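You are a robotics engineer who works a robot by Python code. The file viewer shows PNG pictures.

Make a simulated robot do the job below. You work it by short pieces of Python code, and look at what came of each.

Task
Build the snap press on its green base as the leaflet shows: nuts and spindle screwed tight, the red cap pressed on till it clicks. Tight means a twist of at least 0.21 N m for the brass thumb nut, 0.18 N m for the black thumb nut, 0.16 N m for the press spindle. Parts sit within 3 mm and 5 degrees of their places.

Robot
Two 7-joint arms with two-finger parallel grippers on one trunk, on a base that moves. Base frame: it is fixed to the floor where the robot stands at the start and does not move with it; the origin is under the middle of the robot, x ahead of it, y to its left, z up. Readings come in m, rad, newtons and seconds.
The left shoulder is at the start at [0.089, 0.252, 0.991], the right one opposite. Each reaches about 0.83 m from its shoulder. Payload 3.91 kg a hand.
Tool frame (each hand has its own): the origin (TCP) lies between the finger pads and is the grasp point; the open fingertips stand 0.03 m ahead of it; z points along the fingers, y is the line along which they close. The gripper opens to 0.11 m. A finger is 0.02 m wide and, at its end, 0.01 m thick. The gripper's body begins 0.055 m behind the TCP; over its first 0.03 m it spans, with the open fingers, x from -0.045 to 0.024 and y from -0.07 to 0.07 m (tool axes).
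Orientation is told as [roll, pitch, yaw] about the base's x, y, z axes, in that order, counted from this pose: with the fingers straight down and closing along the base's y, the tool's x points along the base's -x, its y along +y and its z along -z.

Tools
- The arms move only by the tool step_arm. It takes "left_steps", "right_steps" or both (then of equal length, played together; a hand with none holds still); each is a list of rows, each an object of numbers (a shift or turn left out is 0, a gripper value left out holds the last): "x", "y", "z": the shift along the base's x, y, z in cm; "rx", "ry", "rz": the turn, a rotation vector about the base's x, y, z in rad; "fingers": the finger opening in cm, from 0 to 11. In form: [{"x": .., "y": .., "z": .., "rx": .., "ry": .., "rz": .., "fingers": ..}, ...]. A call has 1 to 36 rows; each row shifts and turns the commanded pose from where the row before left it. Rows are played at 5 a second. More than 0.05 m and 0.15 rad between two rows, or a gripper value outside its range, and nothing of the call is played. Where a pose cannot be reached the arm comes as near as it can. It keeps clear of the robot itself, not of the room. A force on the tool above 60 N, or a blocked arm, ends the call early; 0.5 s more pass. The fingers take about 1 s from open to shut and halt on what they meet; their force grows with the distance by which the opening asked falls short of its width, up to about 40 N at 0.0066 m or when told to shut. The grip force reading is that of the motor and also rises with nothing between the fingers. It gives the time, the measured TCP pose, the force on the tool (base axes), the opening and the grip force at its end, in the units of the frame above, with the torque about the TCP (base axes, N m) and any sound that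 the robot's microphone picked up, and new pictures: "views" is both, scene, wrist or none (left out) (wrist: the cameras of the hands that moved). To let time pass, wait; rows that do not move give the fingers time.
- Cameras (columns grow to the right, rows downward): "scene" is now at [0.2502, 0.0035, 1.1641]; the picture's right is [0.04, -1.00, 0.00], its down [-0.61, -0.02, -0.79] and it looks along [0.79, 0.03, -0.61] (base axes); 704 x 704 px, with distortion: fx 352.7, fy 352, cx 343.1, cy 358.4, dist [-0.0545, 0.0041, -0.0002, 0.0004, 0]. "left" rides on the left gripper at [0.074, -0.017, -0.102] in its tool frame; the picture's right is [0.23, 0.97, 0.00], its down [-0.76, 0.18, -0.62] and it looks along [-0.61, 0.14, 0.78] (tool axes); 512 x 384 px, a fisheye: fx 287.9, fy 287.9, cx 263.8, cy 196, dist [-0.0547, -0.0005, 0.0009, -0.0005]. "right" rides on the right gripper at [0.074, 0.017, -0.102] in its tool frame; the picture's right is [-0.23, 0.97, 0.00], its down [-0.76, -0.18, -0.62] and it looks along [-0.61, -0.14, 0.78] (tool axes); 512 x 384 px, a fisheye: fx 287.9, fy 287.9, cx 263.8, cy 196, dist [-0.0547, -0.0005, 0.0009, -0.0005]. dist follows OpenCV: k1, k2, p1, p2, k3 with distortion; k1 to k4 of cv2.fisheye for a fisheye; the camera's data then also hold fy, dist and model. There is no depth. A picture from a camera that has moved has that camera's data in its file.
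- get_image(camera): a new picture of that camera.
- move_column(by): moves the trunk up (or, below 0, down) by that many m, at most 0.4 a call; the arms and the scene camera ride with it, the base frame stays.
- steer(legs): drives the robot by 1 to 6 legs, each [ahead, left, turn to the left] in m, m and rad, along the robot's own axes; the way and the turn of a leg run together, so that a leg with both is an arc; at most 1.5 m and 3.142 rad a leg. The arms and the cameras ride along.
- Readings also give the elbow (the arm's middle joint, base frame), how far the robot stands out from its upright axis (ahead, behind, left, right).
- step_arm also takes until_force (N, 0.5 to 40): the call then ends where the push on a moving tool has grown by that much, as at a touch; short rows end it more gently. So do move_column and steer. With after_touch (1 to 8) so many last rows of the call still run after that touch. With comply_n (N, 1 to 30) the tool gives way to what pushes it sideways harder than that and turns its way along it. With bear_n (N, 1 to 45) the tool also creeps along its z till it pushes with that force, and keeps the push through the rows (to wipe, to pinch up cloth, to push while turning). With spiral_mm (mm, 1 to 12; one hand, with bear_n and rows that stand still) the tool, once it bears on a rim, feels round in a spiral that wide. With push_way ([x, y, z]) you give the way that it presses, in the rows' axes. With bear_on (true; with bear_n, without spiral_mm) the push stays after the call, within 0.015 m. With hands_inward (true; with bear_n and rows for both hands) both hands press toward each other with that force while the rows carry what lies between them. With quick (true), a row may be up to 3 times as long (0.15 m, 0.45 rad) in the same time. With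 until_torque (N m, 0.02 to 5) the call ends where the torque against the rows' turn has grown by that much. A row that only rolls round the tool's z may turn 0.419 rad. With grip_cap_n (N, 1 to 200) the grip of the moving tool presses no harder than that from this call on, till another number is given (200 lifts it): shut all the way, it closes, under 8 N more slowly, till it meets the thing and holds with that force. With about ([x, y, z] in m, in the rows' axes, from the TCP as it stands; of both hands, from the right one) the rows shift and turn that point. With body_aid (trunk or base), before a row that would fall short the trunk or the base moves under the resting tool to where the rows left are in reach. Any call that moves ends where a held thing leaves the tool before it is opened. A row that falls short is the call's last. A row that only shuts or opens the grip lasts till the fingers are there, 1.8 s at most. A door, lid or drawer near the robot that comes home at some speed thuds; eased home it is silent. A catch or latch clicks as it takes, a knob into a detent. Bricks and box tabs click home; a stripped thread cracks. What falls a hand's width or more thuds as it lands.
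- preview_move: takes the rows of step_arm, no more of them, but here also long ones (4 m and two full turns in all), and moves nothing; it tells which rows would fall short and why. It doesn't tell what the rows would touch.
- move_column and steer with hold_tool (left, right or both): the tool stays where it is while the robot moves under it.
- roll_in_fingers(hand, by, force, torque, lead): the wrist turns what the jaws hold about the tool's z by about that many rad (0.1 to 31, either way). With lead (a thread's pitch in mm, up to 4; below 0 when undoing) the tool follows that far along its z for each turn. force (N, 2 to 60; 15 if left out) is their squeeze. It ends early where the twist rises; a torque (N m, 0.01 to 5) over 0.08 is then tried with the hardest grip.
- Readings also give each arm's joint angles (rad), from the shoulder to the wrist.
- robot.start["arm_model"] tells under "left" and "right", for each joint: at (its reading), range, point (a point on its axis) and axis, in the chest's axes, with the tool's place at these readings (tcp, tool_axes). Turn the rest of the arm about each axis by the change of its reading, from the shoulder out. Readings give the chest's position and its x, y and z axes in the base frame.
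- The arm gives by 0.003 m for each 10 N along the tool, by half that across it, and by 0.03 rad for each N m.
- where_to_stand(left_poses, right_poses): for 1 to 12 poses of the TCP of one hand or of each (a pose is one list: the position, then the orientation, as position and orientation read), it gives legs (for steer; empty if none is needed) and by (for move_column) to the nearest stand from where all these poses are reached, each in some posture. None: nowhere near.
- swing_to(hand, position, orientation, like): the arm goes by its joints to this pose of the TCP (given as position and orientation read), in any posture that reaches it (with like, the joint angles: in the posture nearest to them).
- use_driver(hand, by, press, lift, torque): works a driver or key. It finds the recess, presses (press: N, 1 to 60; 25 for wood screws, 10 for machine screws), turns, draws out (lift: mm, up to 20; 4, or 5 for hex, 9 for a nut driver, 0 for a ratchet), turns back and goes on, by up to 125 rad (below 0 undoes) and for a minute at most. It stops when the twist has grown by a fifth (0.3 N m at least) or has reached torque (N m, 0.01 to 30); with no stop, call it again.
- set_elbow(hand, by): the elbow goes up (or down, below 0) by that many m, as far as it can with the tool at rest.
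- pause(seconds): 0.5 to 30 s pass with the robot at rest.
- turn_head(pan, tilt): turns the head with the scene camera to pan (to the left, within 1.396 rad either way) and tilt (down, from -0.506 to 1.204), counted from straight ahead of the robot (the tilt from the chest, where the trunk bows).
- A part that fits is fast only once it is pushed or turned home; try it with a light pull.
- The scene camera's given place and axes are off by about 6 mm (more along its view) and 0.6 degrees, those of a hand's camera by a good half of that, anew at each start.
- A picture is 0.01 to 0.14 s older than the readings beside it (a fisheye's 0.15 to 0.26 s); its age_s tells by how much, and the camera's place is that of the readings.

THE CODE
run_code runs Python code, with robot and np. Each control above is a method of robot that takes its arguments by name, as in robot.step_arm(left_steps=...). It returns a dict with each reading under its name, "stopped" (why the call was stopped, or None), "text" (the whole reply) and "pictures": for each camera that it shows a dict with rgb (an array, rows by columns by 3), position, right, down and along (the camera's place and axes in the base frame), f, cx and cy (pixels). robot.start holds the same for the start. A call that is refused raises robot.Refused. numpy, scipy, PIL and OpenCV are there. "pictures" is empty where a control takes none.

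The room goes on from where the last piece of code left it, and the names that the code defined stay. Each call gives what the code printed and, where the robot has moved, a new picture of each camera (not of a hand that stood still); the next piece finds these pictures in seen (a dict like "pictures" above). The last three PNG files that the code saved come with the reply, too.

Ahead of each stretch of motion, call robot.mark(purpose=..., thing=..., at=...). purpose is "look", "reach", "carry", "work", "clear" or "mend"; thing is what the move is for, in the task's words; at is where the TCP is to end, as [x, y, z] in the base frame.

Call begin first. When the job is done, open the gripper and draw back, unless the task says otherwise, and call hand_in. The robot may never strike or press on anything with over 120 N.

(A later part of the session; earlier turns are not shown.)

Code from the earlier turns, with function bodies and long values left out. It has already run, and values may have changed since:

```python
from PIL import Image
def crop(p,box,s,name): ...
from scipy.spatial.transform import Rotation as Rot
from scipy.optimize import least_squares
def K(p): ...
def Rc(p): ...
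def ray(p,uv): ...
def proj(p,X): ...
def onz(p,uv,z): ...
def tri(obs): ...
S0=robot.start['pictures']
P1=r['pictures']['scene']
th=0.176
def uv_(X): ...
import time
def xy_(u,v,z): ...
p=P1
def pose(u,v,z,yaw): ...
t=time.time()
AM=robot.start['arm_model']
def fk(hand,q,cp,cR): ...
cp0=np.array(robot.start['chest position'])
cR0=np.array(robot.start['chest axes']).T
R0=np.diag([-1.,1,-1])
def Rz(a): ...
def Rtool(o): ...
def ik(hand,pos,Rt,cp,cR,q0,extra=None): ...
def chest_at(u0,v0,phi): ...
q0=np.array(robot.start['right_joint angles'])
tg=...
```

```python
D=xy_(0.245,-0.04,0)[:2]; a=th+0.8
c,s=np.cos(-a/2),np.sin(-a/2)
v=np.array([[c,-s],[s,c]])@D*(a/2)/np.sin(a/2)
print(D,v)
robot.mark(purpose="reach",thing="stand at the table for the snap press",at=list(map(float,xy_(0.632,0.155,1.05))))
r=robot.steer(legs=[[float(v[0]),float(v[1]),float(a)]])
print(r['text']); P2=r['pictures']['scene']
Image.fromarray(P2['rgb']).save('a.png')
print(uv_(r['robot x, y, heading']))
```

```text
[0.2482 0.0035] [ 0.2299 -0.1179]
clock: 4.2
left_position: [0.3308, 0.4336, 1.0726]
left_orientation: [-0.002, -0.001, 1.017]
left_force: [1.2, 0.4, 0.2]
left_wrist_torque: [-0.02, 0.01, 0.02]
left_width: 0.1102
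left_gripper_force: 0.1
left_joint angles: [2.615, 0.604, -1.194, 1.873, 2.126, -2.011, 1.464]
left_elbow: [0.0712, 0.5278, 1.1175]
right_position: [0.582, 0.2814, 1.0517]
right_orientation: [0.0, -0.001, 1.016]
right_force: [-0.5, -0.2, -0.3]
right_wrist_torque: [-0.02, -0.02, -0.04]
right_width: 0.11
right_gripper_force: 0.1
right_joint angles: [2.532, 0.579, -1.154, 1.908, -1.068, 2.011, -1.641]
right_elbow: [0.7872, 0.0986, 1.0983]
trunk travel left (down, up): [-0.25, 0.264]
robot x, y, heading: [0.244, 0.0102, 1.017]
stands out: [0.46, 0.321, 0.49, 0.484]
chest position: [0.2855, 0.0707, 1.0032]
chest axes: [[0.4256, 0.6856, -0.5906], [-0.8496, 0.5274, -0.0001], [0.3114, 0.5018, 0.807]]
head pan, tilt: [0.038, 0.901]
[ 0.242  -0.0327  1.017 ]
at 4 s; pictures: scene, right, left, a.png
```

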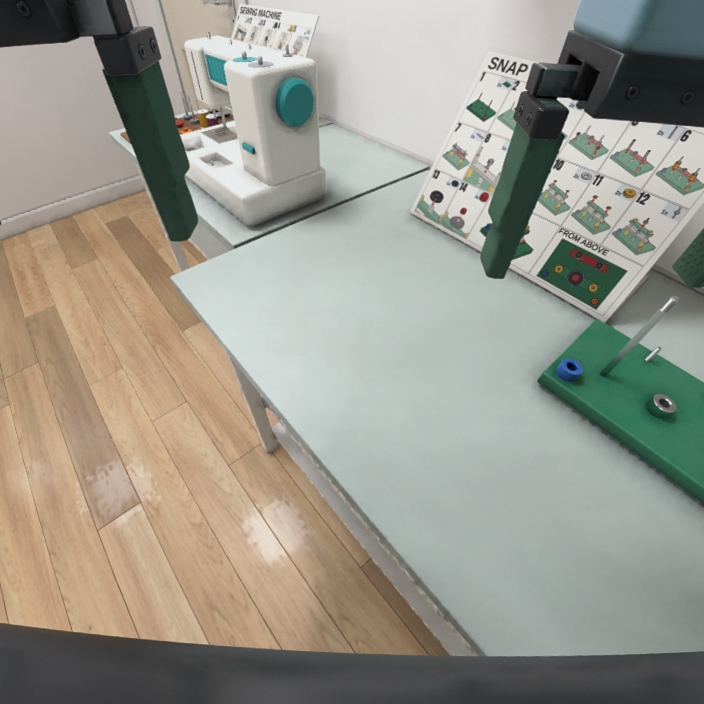

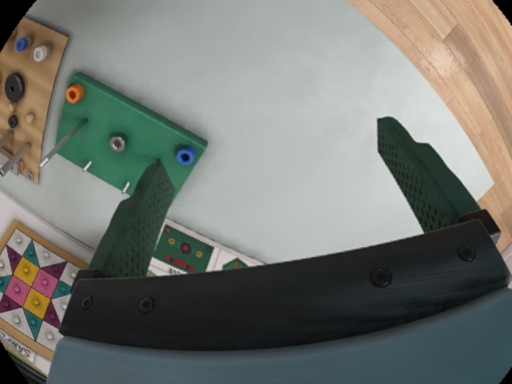

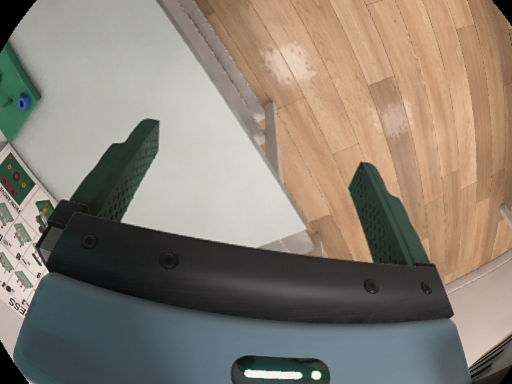

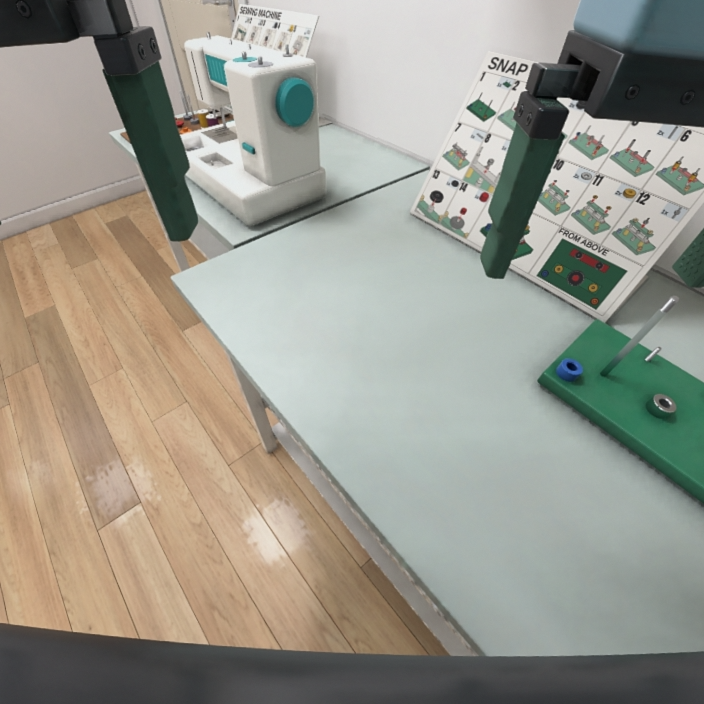

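```python
import pickle,copy
LOG={'S0s':S0['scene'],'S0r':S0['right'],'S0l':S0['left'],'P1':P1,'P2':P2,'R2':seen['right'],'L2':seen['left']}
last=r
# average a few frames against the grain
def avg(cam,n=6):
    ps=[robot.get_image(camera=cam)['pictures'][cam] for i in range(n)]
    p=dict(ps[-1]); p['rgb']=np.mean([x['rgb'].astype(float) for x in ps],0).round().astype(np.uint8); return p
P2=avg('scene'); LOG['P2']=P2
print({k:v for k,v in P2.items() if k!='rgb'})
crop(P2,(520,110,704,330),6,'a.png')
crop(P2,(400,40,560,260),6,'b.png')
```

```text
{'position': array([0.3685, 0.2134, 1.1438]), 'right': array([ 0.8695, -0.4939,  0.0001]), 'down': array([-0.3867, -0.6809, -0.6219]), 'along': array([ 0.3072,  0.5407, -0.7831]), 'f': 352.7, 'cx': 343.1, 'cy': 358.4, 'fy': 352.0, 'dist': array([-0.0545,  0.0041, -0.0002,  0.0004,  0.    ]), 'model': 'radial', 'age_s': 0.103}
at 4 s; pictures: a.png, b.png
```

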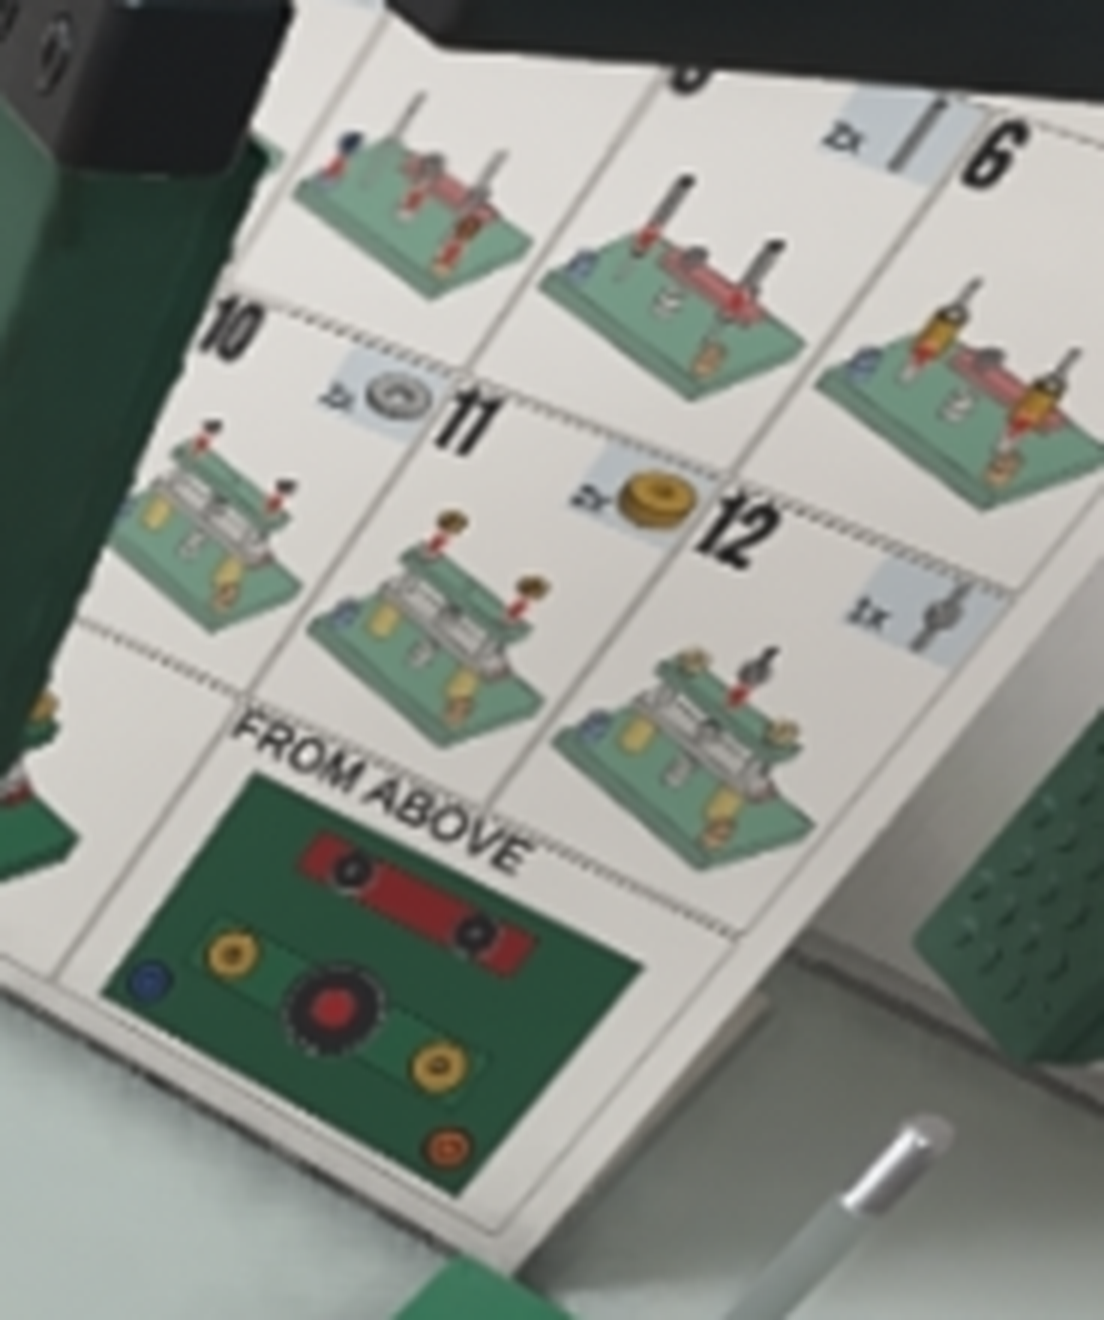

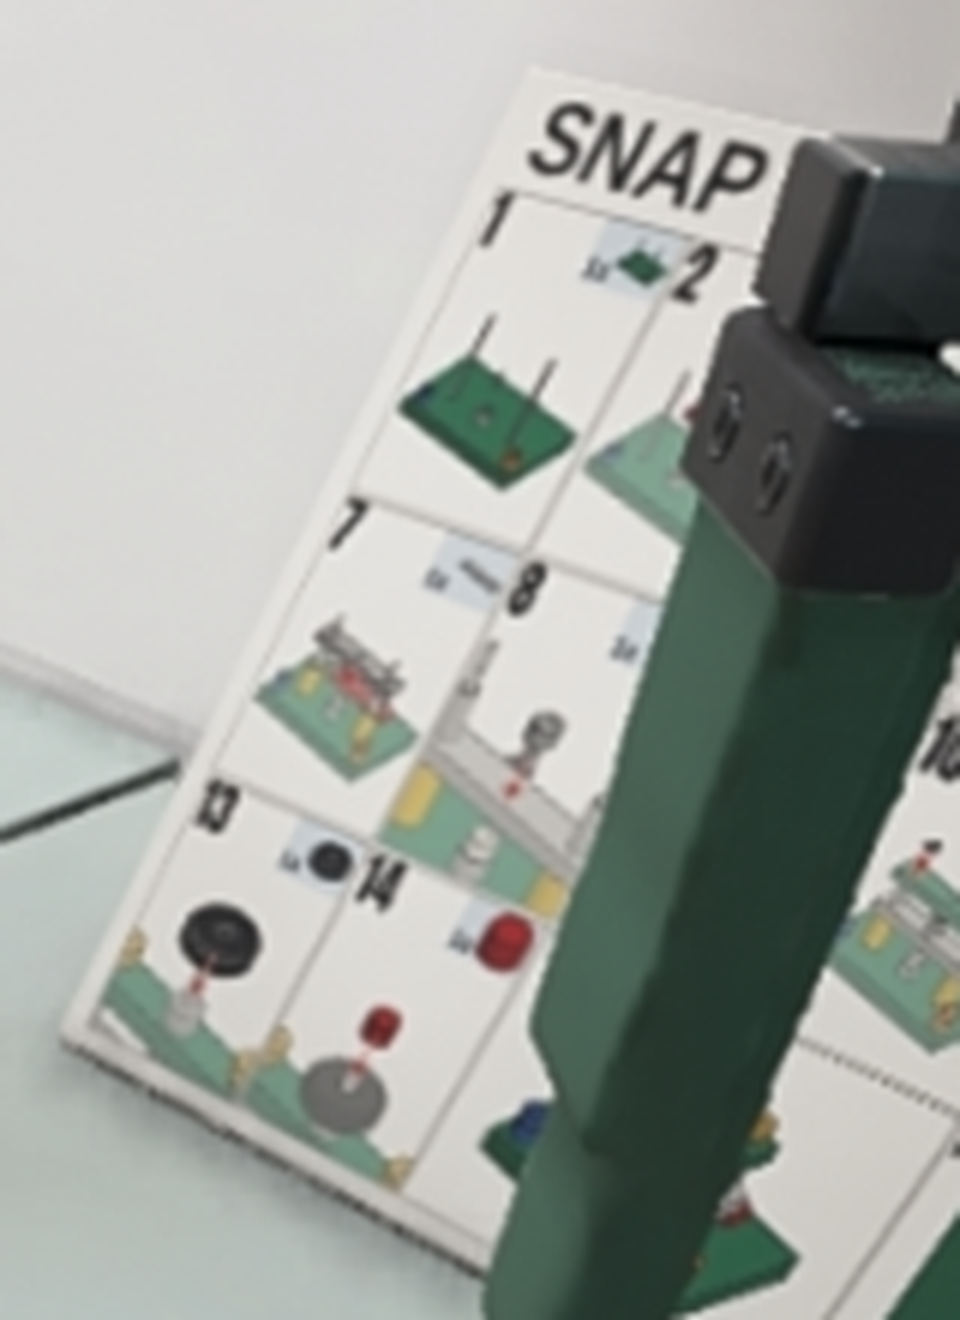

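```python
from scipy.spatial.transform import Slerp
from scipy.interpolate import PchipInterpolator
def cur(hand='right'):
    return np.array(last[hand+'_position']),Rtool(last[hand+'_orientation'])
def Ry_(yaw): return Rtool([0,0,yaw+th])   # yaw counted from the table's axes
def plan(way,hand='right',fingers=None,vmax=0.04,wmax=0.13,ease=True,f_from=0.0,f_to=1.0,start=None):
    """way: list of (pos,R). Smooth rows through them."""
    p0,Rr=start if start is not None else cur(hand)
    Ps=[p0]+[np.array(w[0],float) for w in way]; Rs=[Rr]+[w[1] for w in way]
    L=[0]
    for i in range(1,len(Ps)):
        L.append(L[-1]+max(np.linalg.norm(Ps[i]-Ps[i-1])/vmax,np.linalg.norm(Rot.from_matrix(Rs[i]@Rs[i-1].T).as_rotvec())/wmax,1e-3))
    L=np.array(L); fp=PchipInterpolator(L,np.array(Ps)); fr=Slerp(L,Rot.from_matrix(np.array(Rs)))
    n=max(1,int(np.ceil(L[-1]))+(2 if ease and L[-1]>1.5 else 0))
    while True:
        w=np.ones(n)
        if ease and n>=4: w[0]=w[-1]=0.4; w[1]=min(w[1],0.8); w[-2]=min(w[-2],0.75)
        s=np.r_[0,np.cumsum(w)]/w.sum()*L[-1]; s[-1]=L[-1]; s=np.minimum(s,L[-1])
        PP=fp(s); RR=fr(s)
        dP=np.diff(PP,axis=0); dR=np.array([(RR[i+1]*RR[i].inv()).as_rotvec() for i in range(n)])
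        if np.linalg.norm(dP,axis=1).max()<=min(0.049,vmax*1.25) and np.linalg.norm(dR,axis=1).max()<=0.148: break
        n+=1
    rows=[dict(x=float(d[0]*100),y=float(d[1]*100),z=float(d[2]*100),rx=float(e[0]),ry=float(e[1]),rz=float(e[2])) for d,e in zip(dP,dR)]
    if fingers is not None:
        k=min(n-1,int(f_from*n)); rows[k]['fingers']=float(fingers)
    return rows
def brief(r,hand='right'):
    p_=np.array(r[hand+'_position']);o=r[hand+'_orientation']
    Rm=Rz(-th)
    print('t',r['clock'],'uvz',uv_(p_).round(4),'ori',np.round([o[0],o[1],o[2]-th],3),'F(uvz)',(Rm@np.array(r[hand+'_force'])).round(1),'T',(Rm@np.array(r[hand+'_wrist_torque'])).round(2),'w',r[hand+'_width'],'gf',r[hand+'_gripper_force'])
    print('   q',r[hand+'_joint angles'],'elbow',uv_(r[hand+'_elbow']).round(3),'chest z',r['chest position'][2],'stopped:',r['stopped'])
    known=('clock','left_','right_','trunk travel','robot x','stands out','chest','head pan')
    for l in r['text'].split('\n'):
        if not l.startswith(known): print('   >>',l)
def step(rows,hand='right',views='none',**kw):
    global last
    r=robot.step_arm(**{hand+'_steps':rows},views=views,**kw); last=r; brief(r,hand); return r
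def snap(name,cam='right',n=3):
    p=avg(cam,n); h=cam if cam!='scene' else 'right'
    p['tcp']=np.array(last[h+'_position']); p['Rt']=Rtool(last[h+'_orientation']); p['width']=last[h+'_width']; p['cam']=cam
    LOG[name]=p; return p
def mark(purpose,thing,X): robot.mark(purpose=purpose,thing=thing,at=[round(float(x),4) for x in X])
for k,h,rr in (('S0r','right',robot.start),('S0l','left',robot.start),('R2','right',last),('L2','left',last)):
    LOG[k]['tcp']=np.array(rr[h+'_position']);LOG[k]['Rt']=Rtool(rr[h+'_orientation']);LOG[k]['cam']=h;LOG[k]['width']=0.11
for k in ('S0s','P1','P2'): LOG[k]['cam']='scene'
rows=plan([(xy_(0.80,0.03,1.0),Ry_(-0.2))],fingers=5.0)
print(len(rows),robot.preview_move(right_steps=rows)['text'])
mark('reach','red bar',xy_(0.84,-0.463,0.80))
r=step(rows)
R3=snap('R3'); P3=snap('P3','scene',6)
crop(R3,(0,0,512,300),2.5,'a.png'); crop(P3,(400,40,704,330),4.5,'b.png')
```

```text
11 every row is in reach
t 6.9 uvz [0.7975 0.0309 0.9989] ori [ 0.002 -0.001 -0.201] F(uvz) [ 0.1 -0.2  0.5] T [ 0.   -0.05  0.  ] w 0.0501 gf 0.1
   q [2.578, 1.234, -1.386, 1.986, -1.213, 2.004, -1.257] elbow [ 0.803 -0.248  1.049] chest z 1.0054 stopped: None
   >> right joints allow a turn about the tool's z of: [4.189, -1.745]
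at 7 s; pictures: scene, right, a.png, b.png
```

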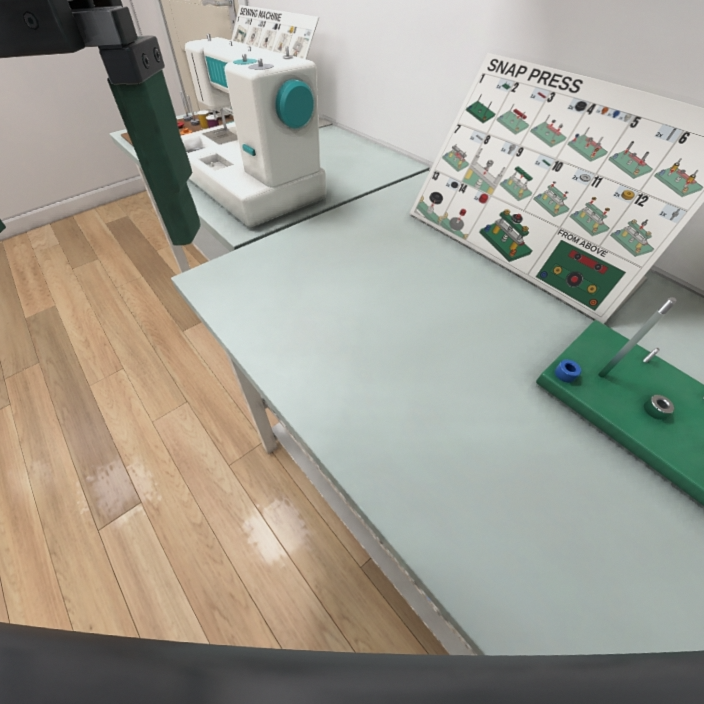

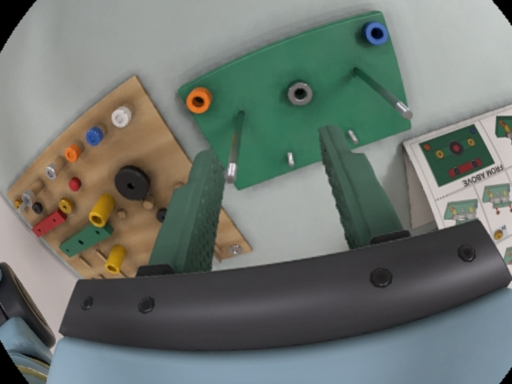

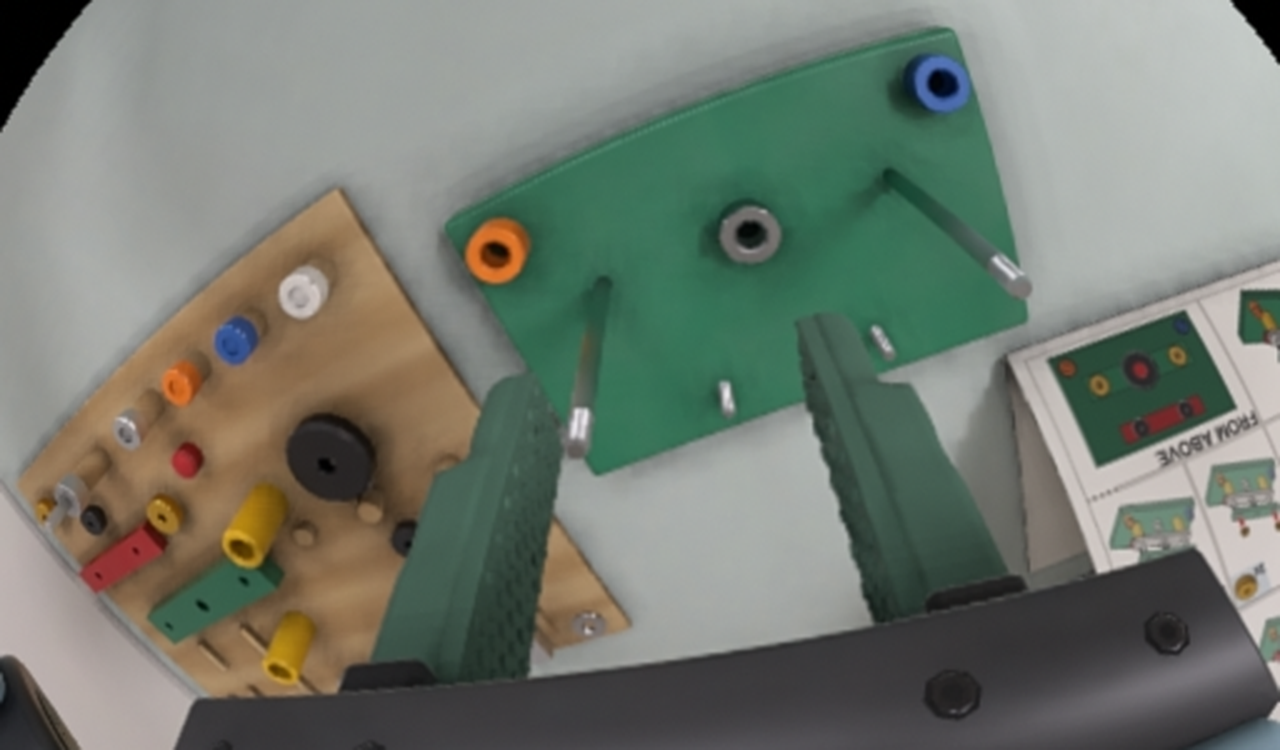

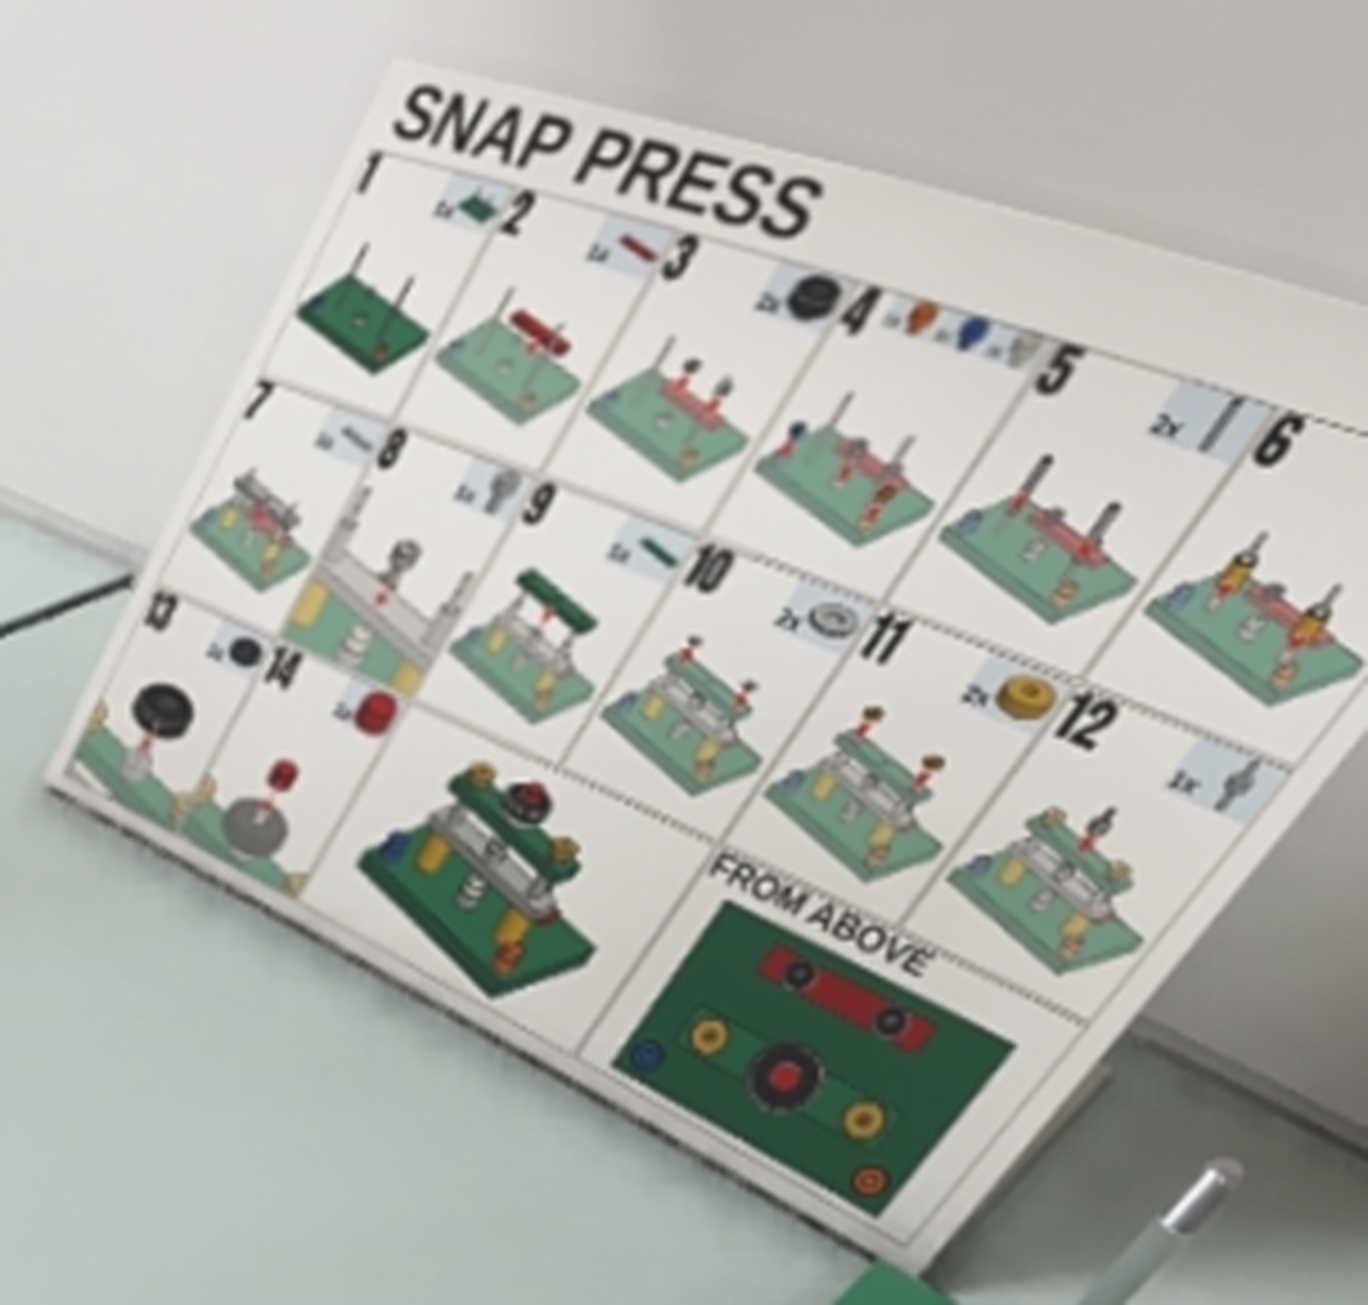

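```python
r=robot.turn_head(pan=-0.95,tilt=0.66); last=r; brief(r); print(r['head pan, tilt'])
P4=snap('P4','scene',6)
rows=plan([(xy_(0.86,-0.20,0.97),Ry_(-1.0))])
print(len(rows),robot.preview_move(right_steps=rows)['text'])
r=step(rows)
R5=snap('R5'); P5=snap('P5','scene',6)
Image.fromarray(P4['rgb']).resize((1408,1408),Image.LANCZOS).save('a.png'); crop(R5,(0,0,512,300),2.5,'b.png')
```

```text
t 8.7 uvz [0.7973 0.031  0.999 ] ori [ 0.    -0.001 -0.199] F(uvz) [-0.7  0.2 -0.1] T [-0.01 -0.01 -0.01] w 0.0501 gf 0.0
   q [2.578, 1.232, -1.386, 1.988, -1.213, 2.005, -1.258] elbow [ 0.803 -0.248  1.049] chest z 1.0054 stopped: None
[-0.949, 0.66]
9 right hand would fall short: row 4, 5, 6, 7, 8, 9 (row 4: joint 1, 6 at its end (1 is at the shoulder); short by 0.034 m and 0.105 rad; another posture of the arm reaches the last pose; with body_aid the robot looks for a place from which the rows are in reach)
t 9.8 uvz [ 0.8141 -0.0358  0.9909] ori [ 0.002 -0.002 -0.441] F(uvz) [ 0.4 -0.3  0.4] T [-0.02 -0.05 -0.02] w 0.0501 gf 0.0
   q [2.964, 1.426, -1.761, 2.035, -1.203, 2.016, -1.178] elbow [ 0.774 -0.306  1.039] chest z 1.0014 stopped: None
   >> right hand out of reach, approached as far as the arm can: row 4 (row 4: joint 1, 6 at its end (1 is at the shoulder); short by 0.034 m and 0.105 rad)
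   >> right joints allow a turn about the tool's z of: [4.189, -1.745]
at 10 s; pictures: scene, right, a.png, b.png
```

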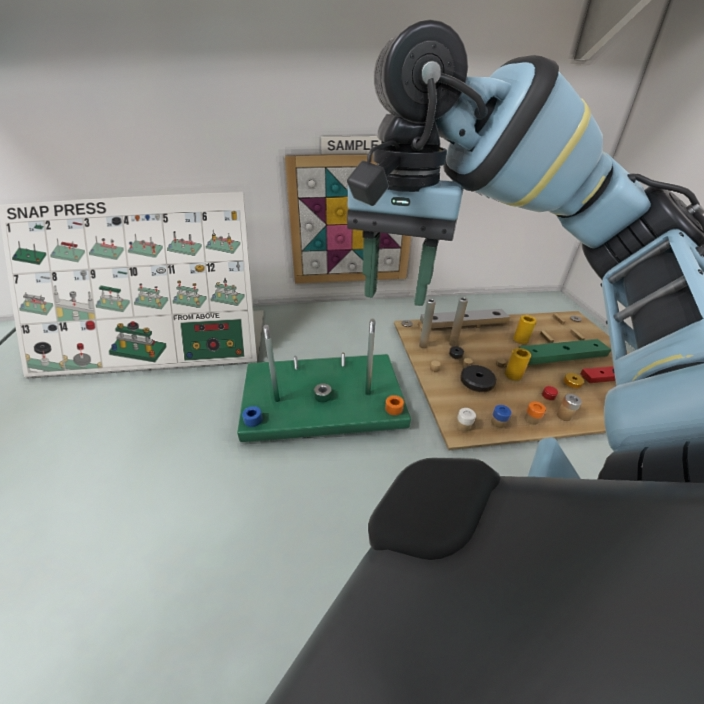

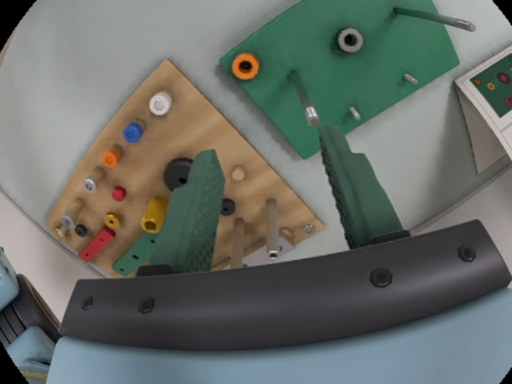

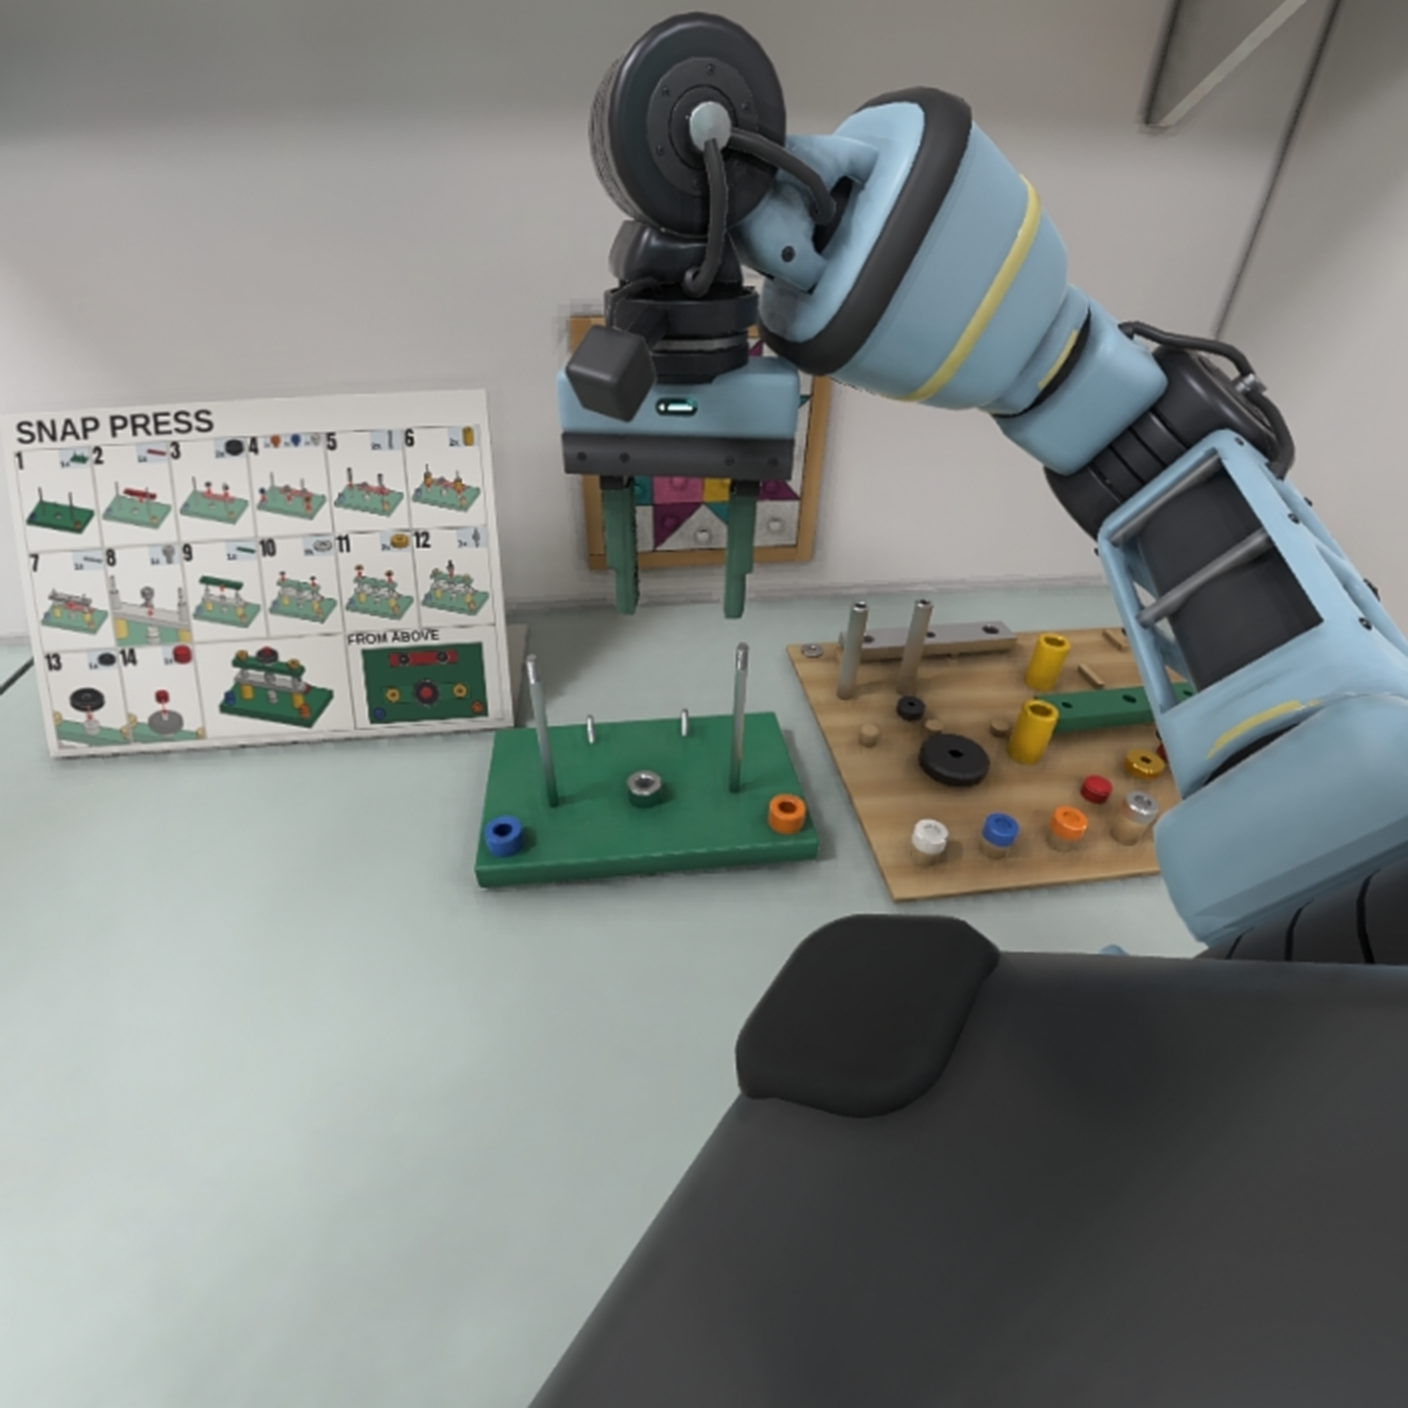

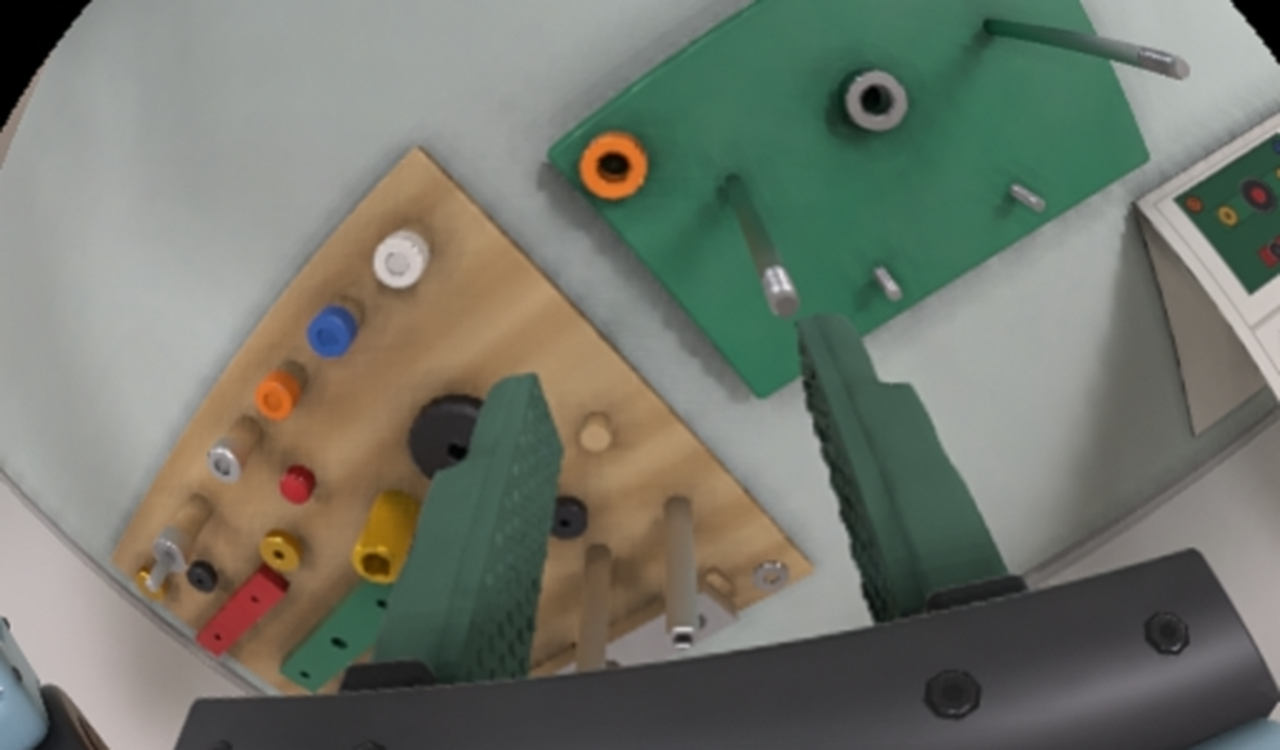

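```python
from PIL import ImageDraw
def X_(uvz): return xy_(*uvz)
OBS={}  # name -> {view: uv}
def add(view,s,ox,oy,**kw):
    for k,v in kw.items(): OBS.setdefault(k,{})[view]=np.array([ox+(v[0]+0.5)/s-0.5,oy+(v[1]+0.5)/s-0.5])
add('R3',2.5,0,0,sO=(497,251),sB=(939,83),sC=(750,234),rodR=(577,450),rodL=(1019,286),rodRb=(603,283),rodLb=(888,177),studR=(727,412),studL=(887,354),dW=(302,295),dB=(235,342),dO=(179,385),dS=(127,431),cap=(186,464),wheel=(326,464),brassL=(163,517),yel1=(243,548),yel2=(283,672),nutB=(92,521),washL=(589,624),gC=(202,605),gL=(244,581),gR=(169,626),redL=(136,551),redR=(100,575),bFL=(338,187),bBL=(631,626))
add('R5',2.5,0,0,sO=(613,165),sC=(876,100),rodR=(784,305),rodL=(1180,70),rodRb=(731,181),rodLb=(989,26),studR=(895,295),studL=(1040,206),dW=(398,263),dB=(329,334),dO=(275,399),dS=(223,464),cap=(296,487),wheel=(457,451),brassL=(279,554),yel1=(375,566),nutB=(199,578),nutA=(567,519),washL=(771,575),gC=(339,642),gL=(382,604),gR=(304,675),redL=(255,599),redR=(220,635),bFL=(417,147),bBL=(812,568),tube1=(683,638))
add('P4',2,0,0,sO=(787,806),sB=(503,829),sC=(644,782),rodR=(742,646),rodL=(531,658),rodRb=(735,791),rodLb=(553,804),studR=(685,711),studL=(590,718),dW=(931,831),dB=(1001,823),dO=(1070,817),dS=(1141,802),cap=(1097,784),wheel=(955,753),brassL=(1145,759),yel1=(1040,709),yel2=(1053,641),nutA=(910,704),washL=(812,650),gC=(1130,699),gL=(1067,705),bFL=(895,897),bBL=(786,647),tube1=(860,605),tube2=(925,603))
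add('P1',5,310,140,dW=(245,508),dB=(398,497),dO=(549,487),dS=(704,455),cap=(650,443),wheel=(359,389),brassL=(775,403),brassR=(1187,468),yel1=(542,286),yel2=(635,162),nutA=(296,304),washL=(113,212),washR=(908,191),gC=(787,290),gL=(636,298),bFL=(162,651),bBL=(62,207),bFR=(1302,563),tube1=(163,62),tube2=(313,53),barL=(229,177),barC=(378,168),barR=(525,159))
add('S0s',5,310,240,dW=(240,506),dB=(386,495),dO=(529,486),dS=(673,454),cap=(624,441),wheel=(347,391),brassL=(739,402),brassR=(1134,456),yel1=(514,300),yel2=(594,186),nutA=(286,313),washL=(116,228),washR=(847,203),gC=(741,296),gL=(602,306),gR=(875,288),bFL=(161,640),bBL=(71,220),bFR=(1252,541),tube1=(163,104),tube2=(297,101),barL=(222,198),barC=(360,189),barR=(494,179))
add('S0s',6,170,240,sO=(792,565),sC=(465,524),rodR=(646,165),rodRb=(688,548),rodLb=(252,580),studR=(592,376),studL=(358,394))
PT={}
for k,o in OBS.items():
    X,res=tri([(LOG[v],uv) for v,uv in o.items()]); PT[k]=X
    print(k,uv_(X),dict(zip(o,[tuple(x) for x in res])).__repr__().replace('np.float64',''))
```

```text
sO [ 0.7929 -0.0408  0.8034] {'R3': ((2.3), (-1.0)), 'R5': ((1.7), (-2.0)), 'P4': ((2.0), (0.2)), 'S0s': ((1.2), (-0.9))}
sB [0.7958 0.1649 0.7999] {'R3': ((0.8), (-0.1)), 'P4': ((0.7), (0.2))}
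sC [0.8337 0.0618 0.8   ] {'R3': ((2.2), (-1.1)), 'R5': ((0.8), (-0.6)), 'P4': ((1.1), (0.0)), 'S0s': ((1.2), (-0.2))}
rodR [ 0.8351 -0.0092  0.9173] {'R3': ((4.4), (-3.5)), 'R5': ((1.7), (-2.3)), 'P4': ((2.0), (-0.9)), 'S0s': ((1.7), (-0.9))}
rodL [0.8363 0.1334 0.9169] {'R3': ((1.1), (-0.4)), 'R5': ((-2.0), (-0.1)), 'P4': ((-0.4), (-0.7))}
rodRb [ 0.8325 -0.0092  0.7858] {'R3': ((2.6), (-2.1)), 'R5': ((1.7), (-1.5)), 'P4': ((1.4), (-0.7)), 'S0s': ((2.0), (-0.5))}
rodLb [0.8351 0.1327 0.7833] {'R3': ((1.9), (-1.4)), 'R5': ((0.6), (0.3)), 'P4': ((0.9), (-0.2)), 'S0s': ((1.0), (0.2))}
studR [0.9096 0.0211 0.809 ] {'R3': ((3.5), (-1.8)), 'R5': ((1.0), (-1.7)), 'P4': ((1.6), (-0.9)), 'S0s': ((1.9), (-0.3))}
studL [0.912  0.1026 0.8061] {'R3': ((2.7), (-1.2)), 'R5': ((-0.2), (-0.5)), 'P4': ((0.5), (-0.6)), 'S0s': ((1.5), (0.2))}
dW [ 0.7623 -0.1402  0.7984] {'R3': ((2.7), (-2.0)), 'R5': ((2.7), (-3.7)), 'P4': ((2.8), (-0.4)), 'P1': ((1.0), (-1.7)), 'S0s': ((1.2), (-0.6))}
dB [ 0.7615 -0.1935  0.7995] {'R3': ((2.4), (-1.8)), 'R5': ((2.5), (-3.5)), 'P4': ((3.3), (0.2)), 'P1': ((0.9), (-2.1)), 'S0s': ((0.9), (-0.9))}
dO [ 0.761  -0.2477  0.8   ] {'R3': ((2.8), (-1.9)), 'R5': ((1.9), (-4.0)), 'P4': ((3.7), (-0.1)), 'P1': ((1.0), (-2.3)), 'S0s': ((1.1), (-1.4))}
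dS [ 0.76   -0.3013  0.8105] {'R3': ((2.7), (-2.3)), 'R5': ((2.1), (-4.5)), 'P4': ((4.5), (-0.4)), 'P1': ((0.9), (-3.0)), 'S0s': ((1.2), (-1.6))}
cap [ 0.806  -0.3022  0.7866] {'R3': ((2.6), (-2.7)), 'R5': ((1.8), (-3.6)), 'P4': ((3.7), (-0.8)), 'P1': ((1.1), (-2.4)), 'S0s': ((0.9), (-1.5))}
wheel [ 0.8541 -0.201   0.7882] {'R3': ((3.3), (-2.7)), 'R5': ((2.1), (-4.2)), 'P4': ((3.1), (-0.8)), 'P1': ((1.2), (-2.2)), 'S0s': ((1.2), (-1.2))}
brassL [ 0.8272 -0.3593  0.7886] {'R3': ((2.7), (-2.8)), 'R5': ((1.8), (-4.2)), 'P4': ((4.0), (-0.6)), 'P1': ((1.2), (-3.0)), 'S0s': ((1.1), (-2.1))}
yel1 [ 0.862  -0.2704  0.8229] {'R3': ((2.8), (-2.8)), 'R5': ((2.3), (-5.5)), 'P4': ((3.4), (-1.0)), 'P1': ((1.2), (-3.0)), 'S0s': ((1.4), (-1.9))}
yel2 [ 0.9624 -0.3373  0.822 ] {'R3': ((2.8), (-4.4)), 'P4': ((2.6), (-0.5)), 'P1': ((0.2), (-2.2)), 'S0s': ((0.6), (-1.3))}
nutB [ 0.799  -0.4764  0.7772] {'R3': ((0.0), (-0.0)), 'R5': ((-0.0), (0.0))}
washL [ 1.0472 -0.1288  0.7737] {'R3': ((3.4), (-3.6)), 'R5': ((1.8), (-3.6)), 'P4': ((2.0), (-1.1)), 'P1': ((1.4), (-1.9)), 'S0s': ((1.6), (-1.3))}
gC [ 0.9005 -0.3896  0.7964] {'R3': ((2.7), (-3.2)), 'R5': ((1.2), (-4.1)), 'P4': ((3.4), (-1.3)), 'P1': ((1.0), (-3.3)), 'S0s': ((1.3), (-1.9))}
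gL [ 0.8957 -0.3232  0.7985] {'R3': ((2.9), (-3.4)), 'R5': ((1.7), (-4.5)), 'P4': ((3.5), (-1.3)), 'P1': ((1.1), (-3.1)), 'S0s': ((1.3), (-1.9))}
gR [ 0.9058 -0.4576  0.7984] {'R3': ((1.3), (-1.7)), 'R5': ((0.3), (-2.7)), 'S0s': ((2.3), (-4.0))}
redL [ 0.8406 -0.4367  0.7869] {'R3': ((0.4), (0.1)), 'R5': ((-0.4), (-0.0))}
redR [ 0.8416 -0.5201  0.7837] {'R3': ((0.5), (0.1)), 'R5': ((-0.6), (0.0))}
bFL [ 0.728  -0.1069  0.768 ] {'R3': ((3.1), (-1.4)), 'R5': ((2.4), (-3.0)), 'P4': ((2.5), (1.7)), 'P1': ((1.2), (-2.1)), 'S0s': ((1.4), (-1.0))}
bBL [ 1.0654 -0.1068  0.7687] {'R3': ((2.8), (-3.6)), 'R5': ((2.5), (-3.0)), 'P4': ((2.5), (-1.6)), 'P1': ((1.4), (-1.6)), 'S0s': ((1.1), (-0.6))}
nutA [ 0.9297 -0.1893  0.7828] {'R5': ((3.2), (-3.8)), 'P4': ((1.9), (-0.2)), 'P1': ((0.5), (-1.1)), 'S0s': ((0.7), (-0.5))}
tube1 [ 0.9693 -0.14    0.8671] {'R5': ((3.6), (-5.6)), 'P4': ((1.3), (-0.5)), 'P1': ((0.9), (-1.8)), 'S0s': ((0.9), (-0.6))}
tube2 [ 0.9688 -0.1976  0.8646] {'P4': ((-0.2), (0.3)), 'P1': ((-0.2), (-0.1)), 'S0s': ((0.3), (-0.2))}
brassR [ 0.8166 -0.5439  0.7481] {'P1': ((-0.2), (-0.0)), 'S0s': ((0.1), (0.0))}
washR [ 1.0722 -0.5299  0.7477] {'P1': ((-0.3), (-0.0)), 'S0s': ((0.3), (0.0))}
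bFR [ 0.7862 -0.5938  0.7192] {'P1': ((-0.4), (-0.1)), 'S0s': ((0.4), (0.0))}
barL [ 1.0665 -0.1819  0.7738] {'P1': ((-0.2), (-0.0)), 'S0s': ((0.2), (0.0))}
barC [ 1.0785 -0.2566  0.7687] {'P1': ((-0.1), (-0.0)), 'S0s': ((0.1), (0.0))}
barR [ 1.1025 -0.3372  0.7587] {'P1': ((-0.2), (-0.0)), 'S0s': ((0.2), (0.0))}
at 10 s; pictures: none, as the robot has not moved
```

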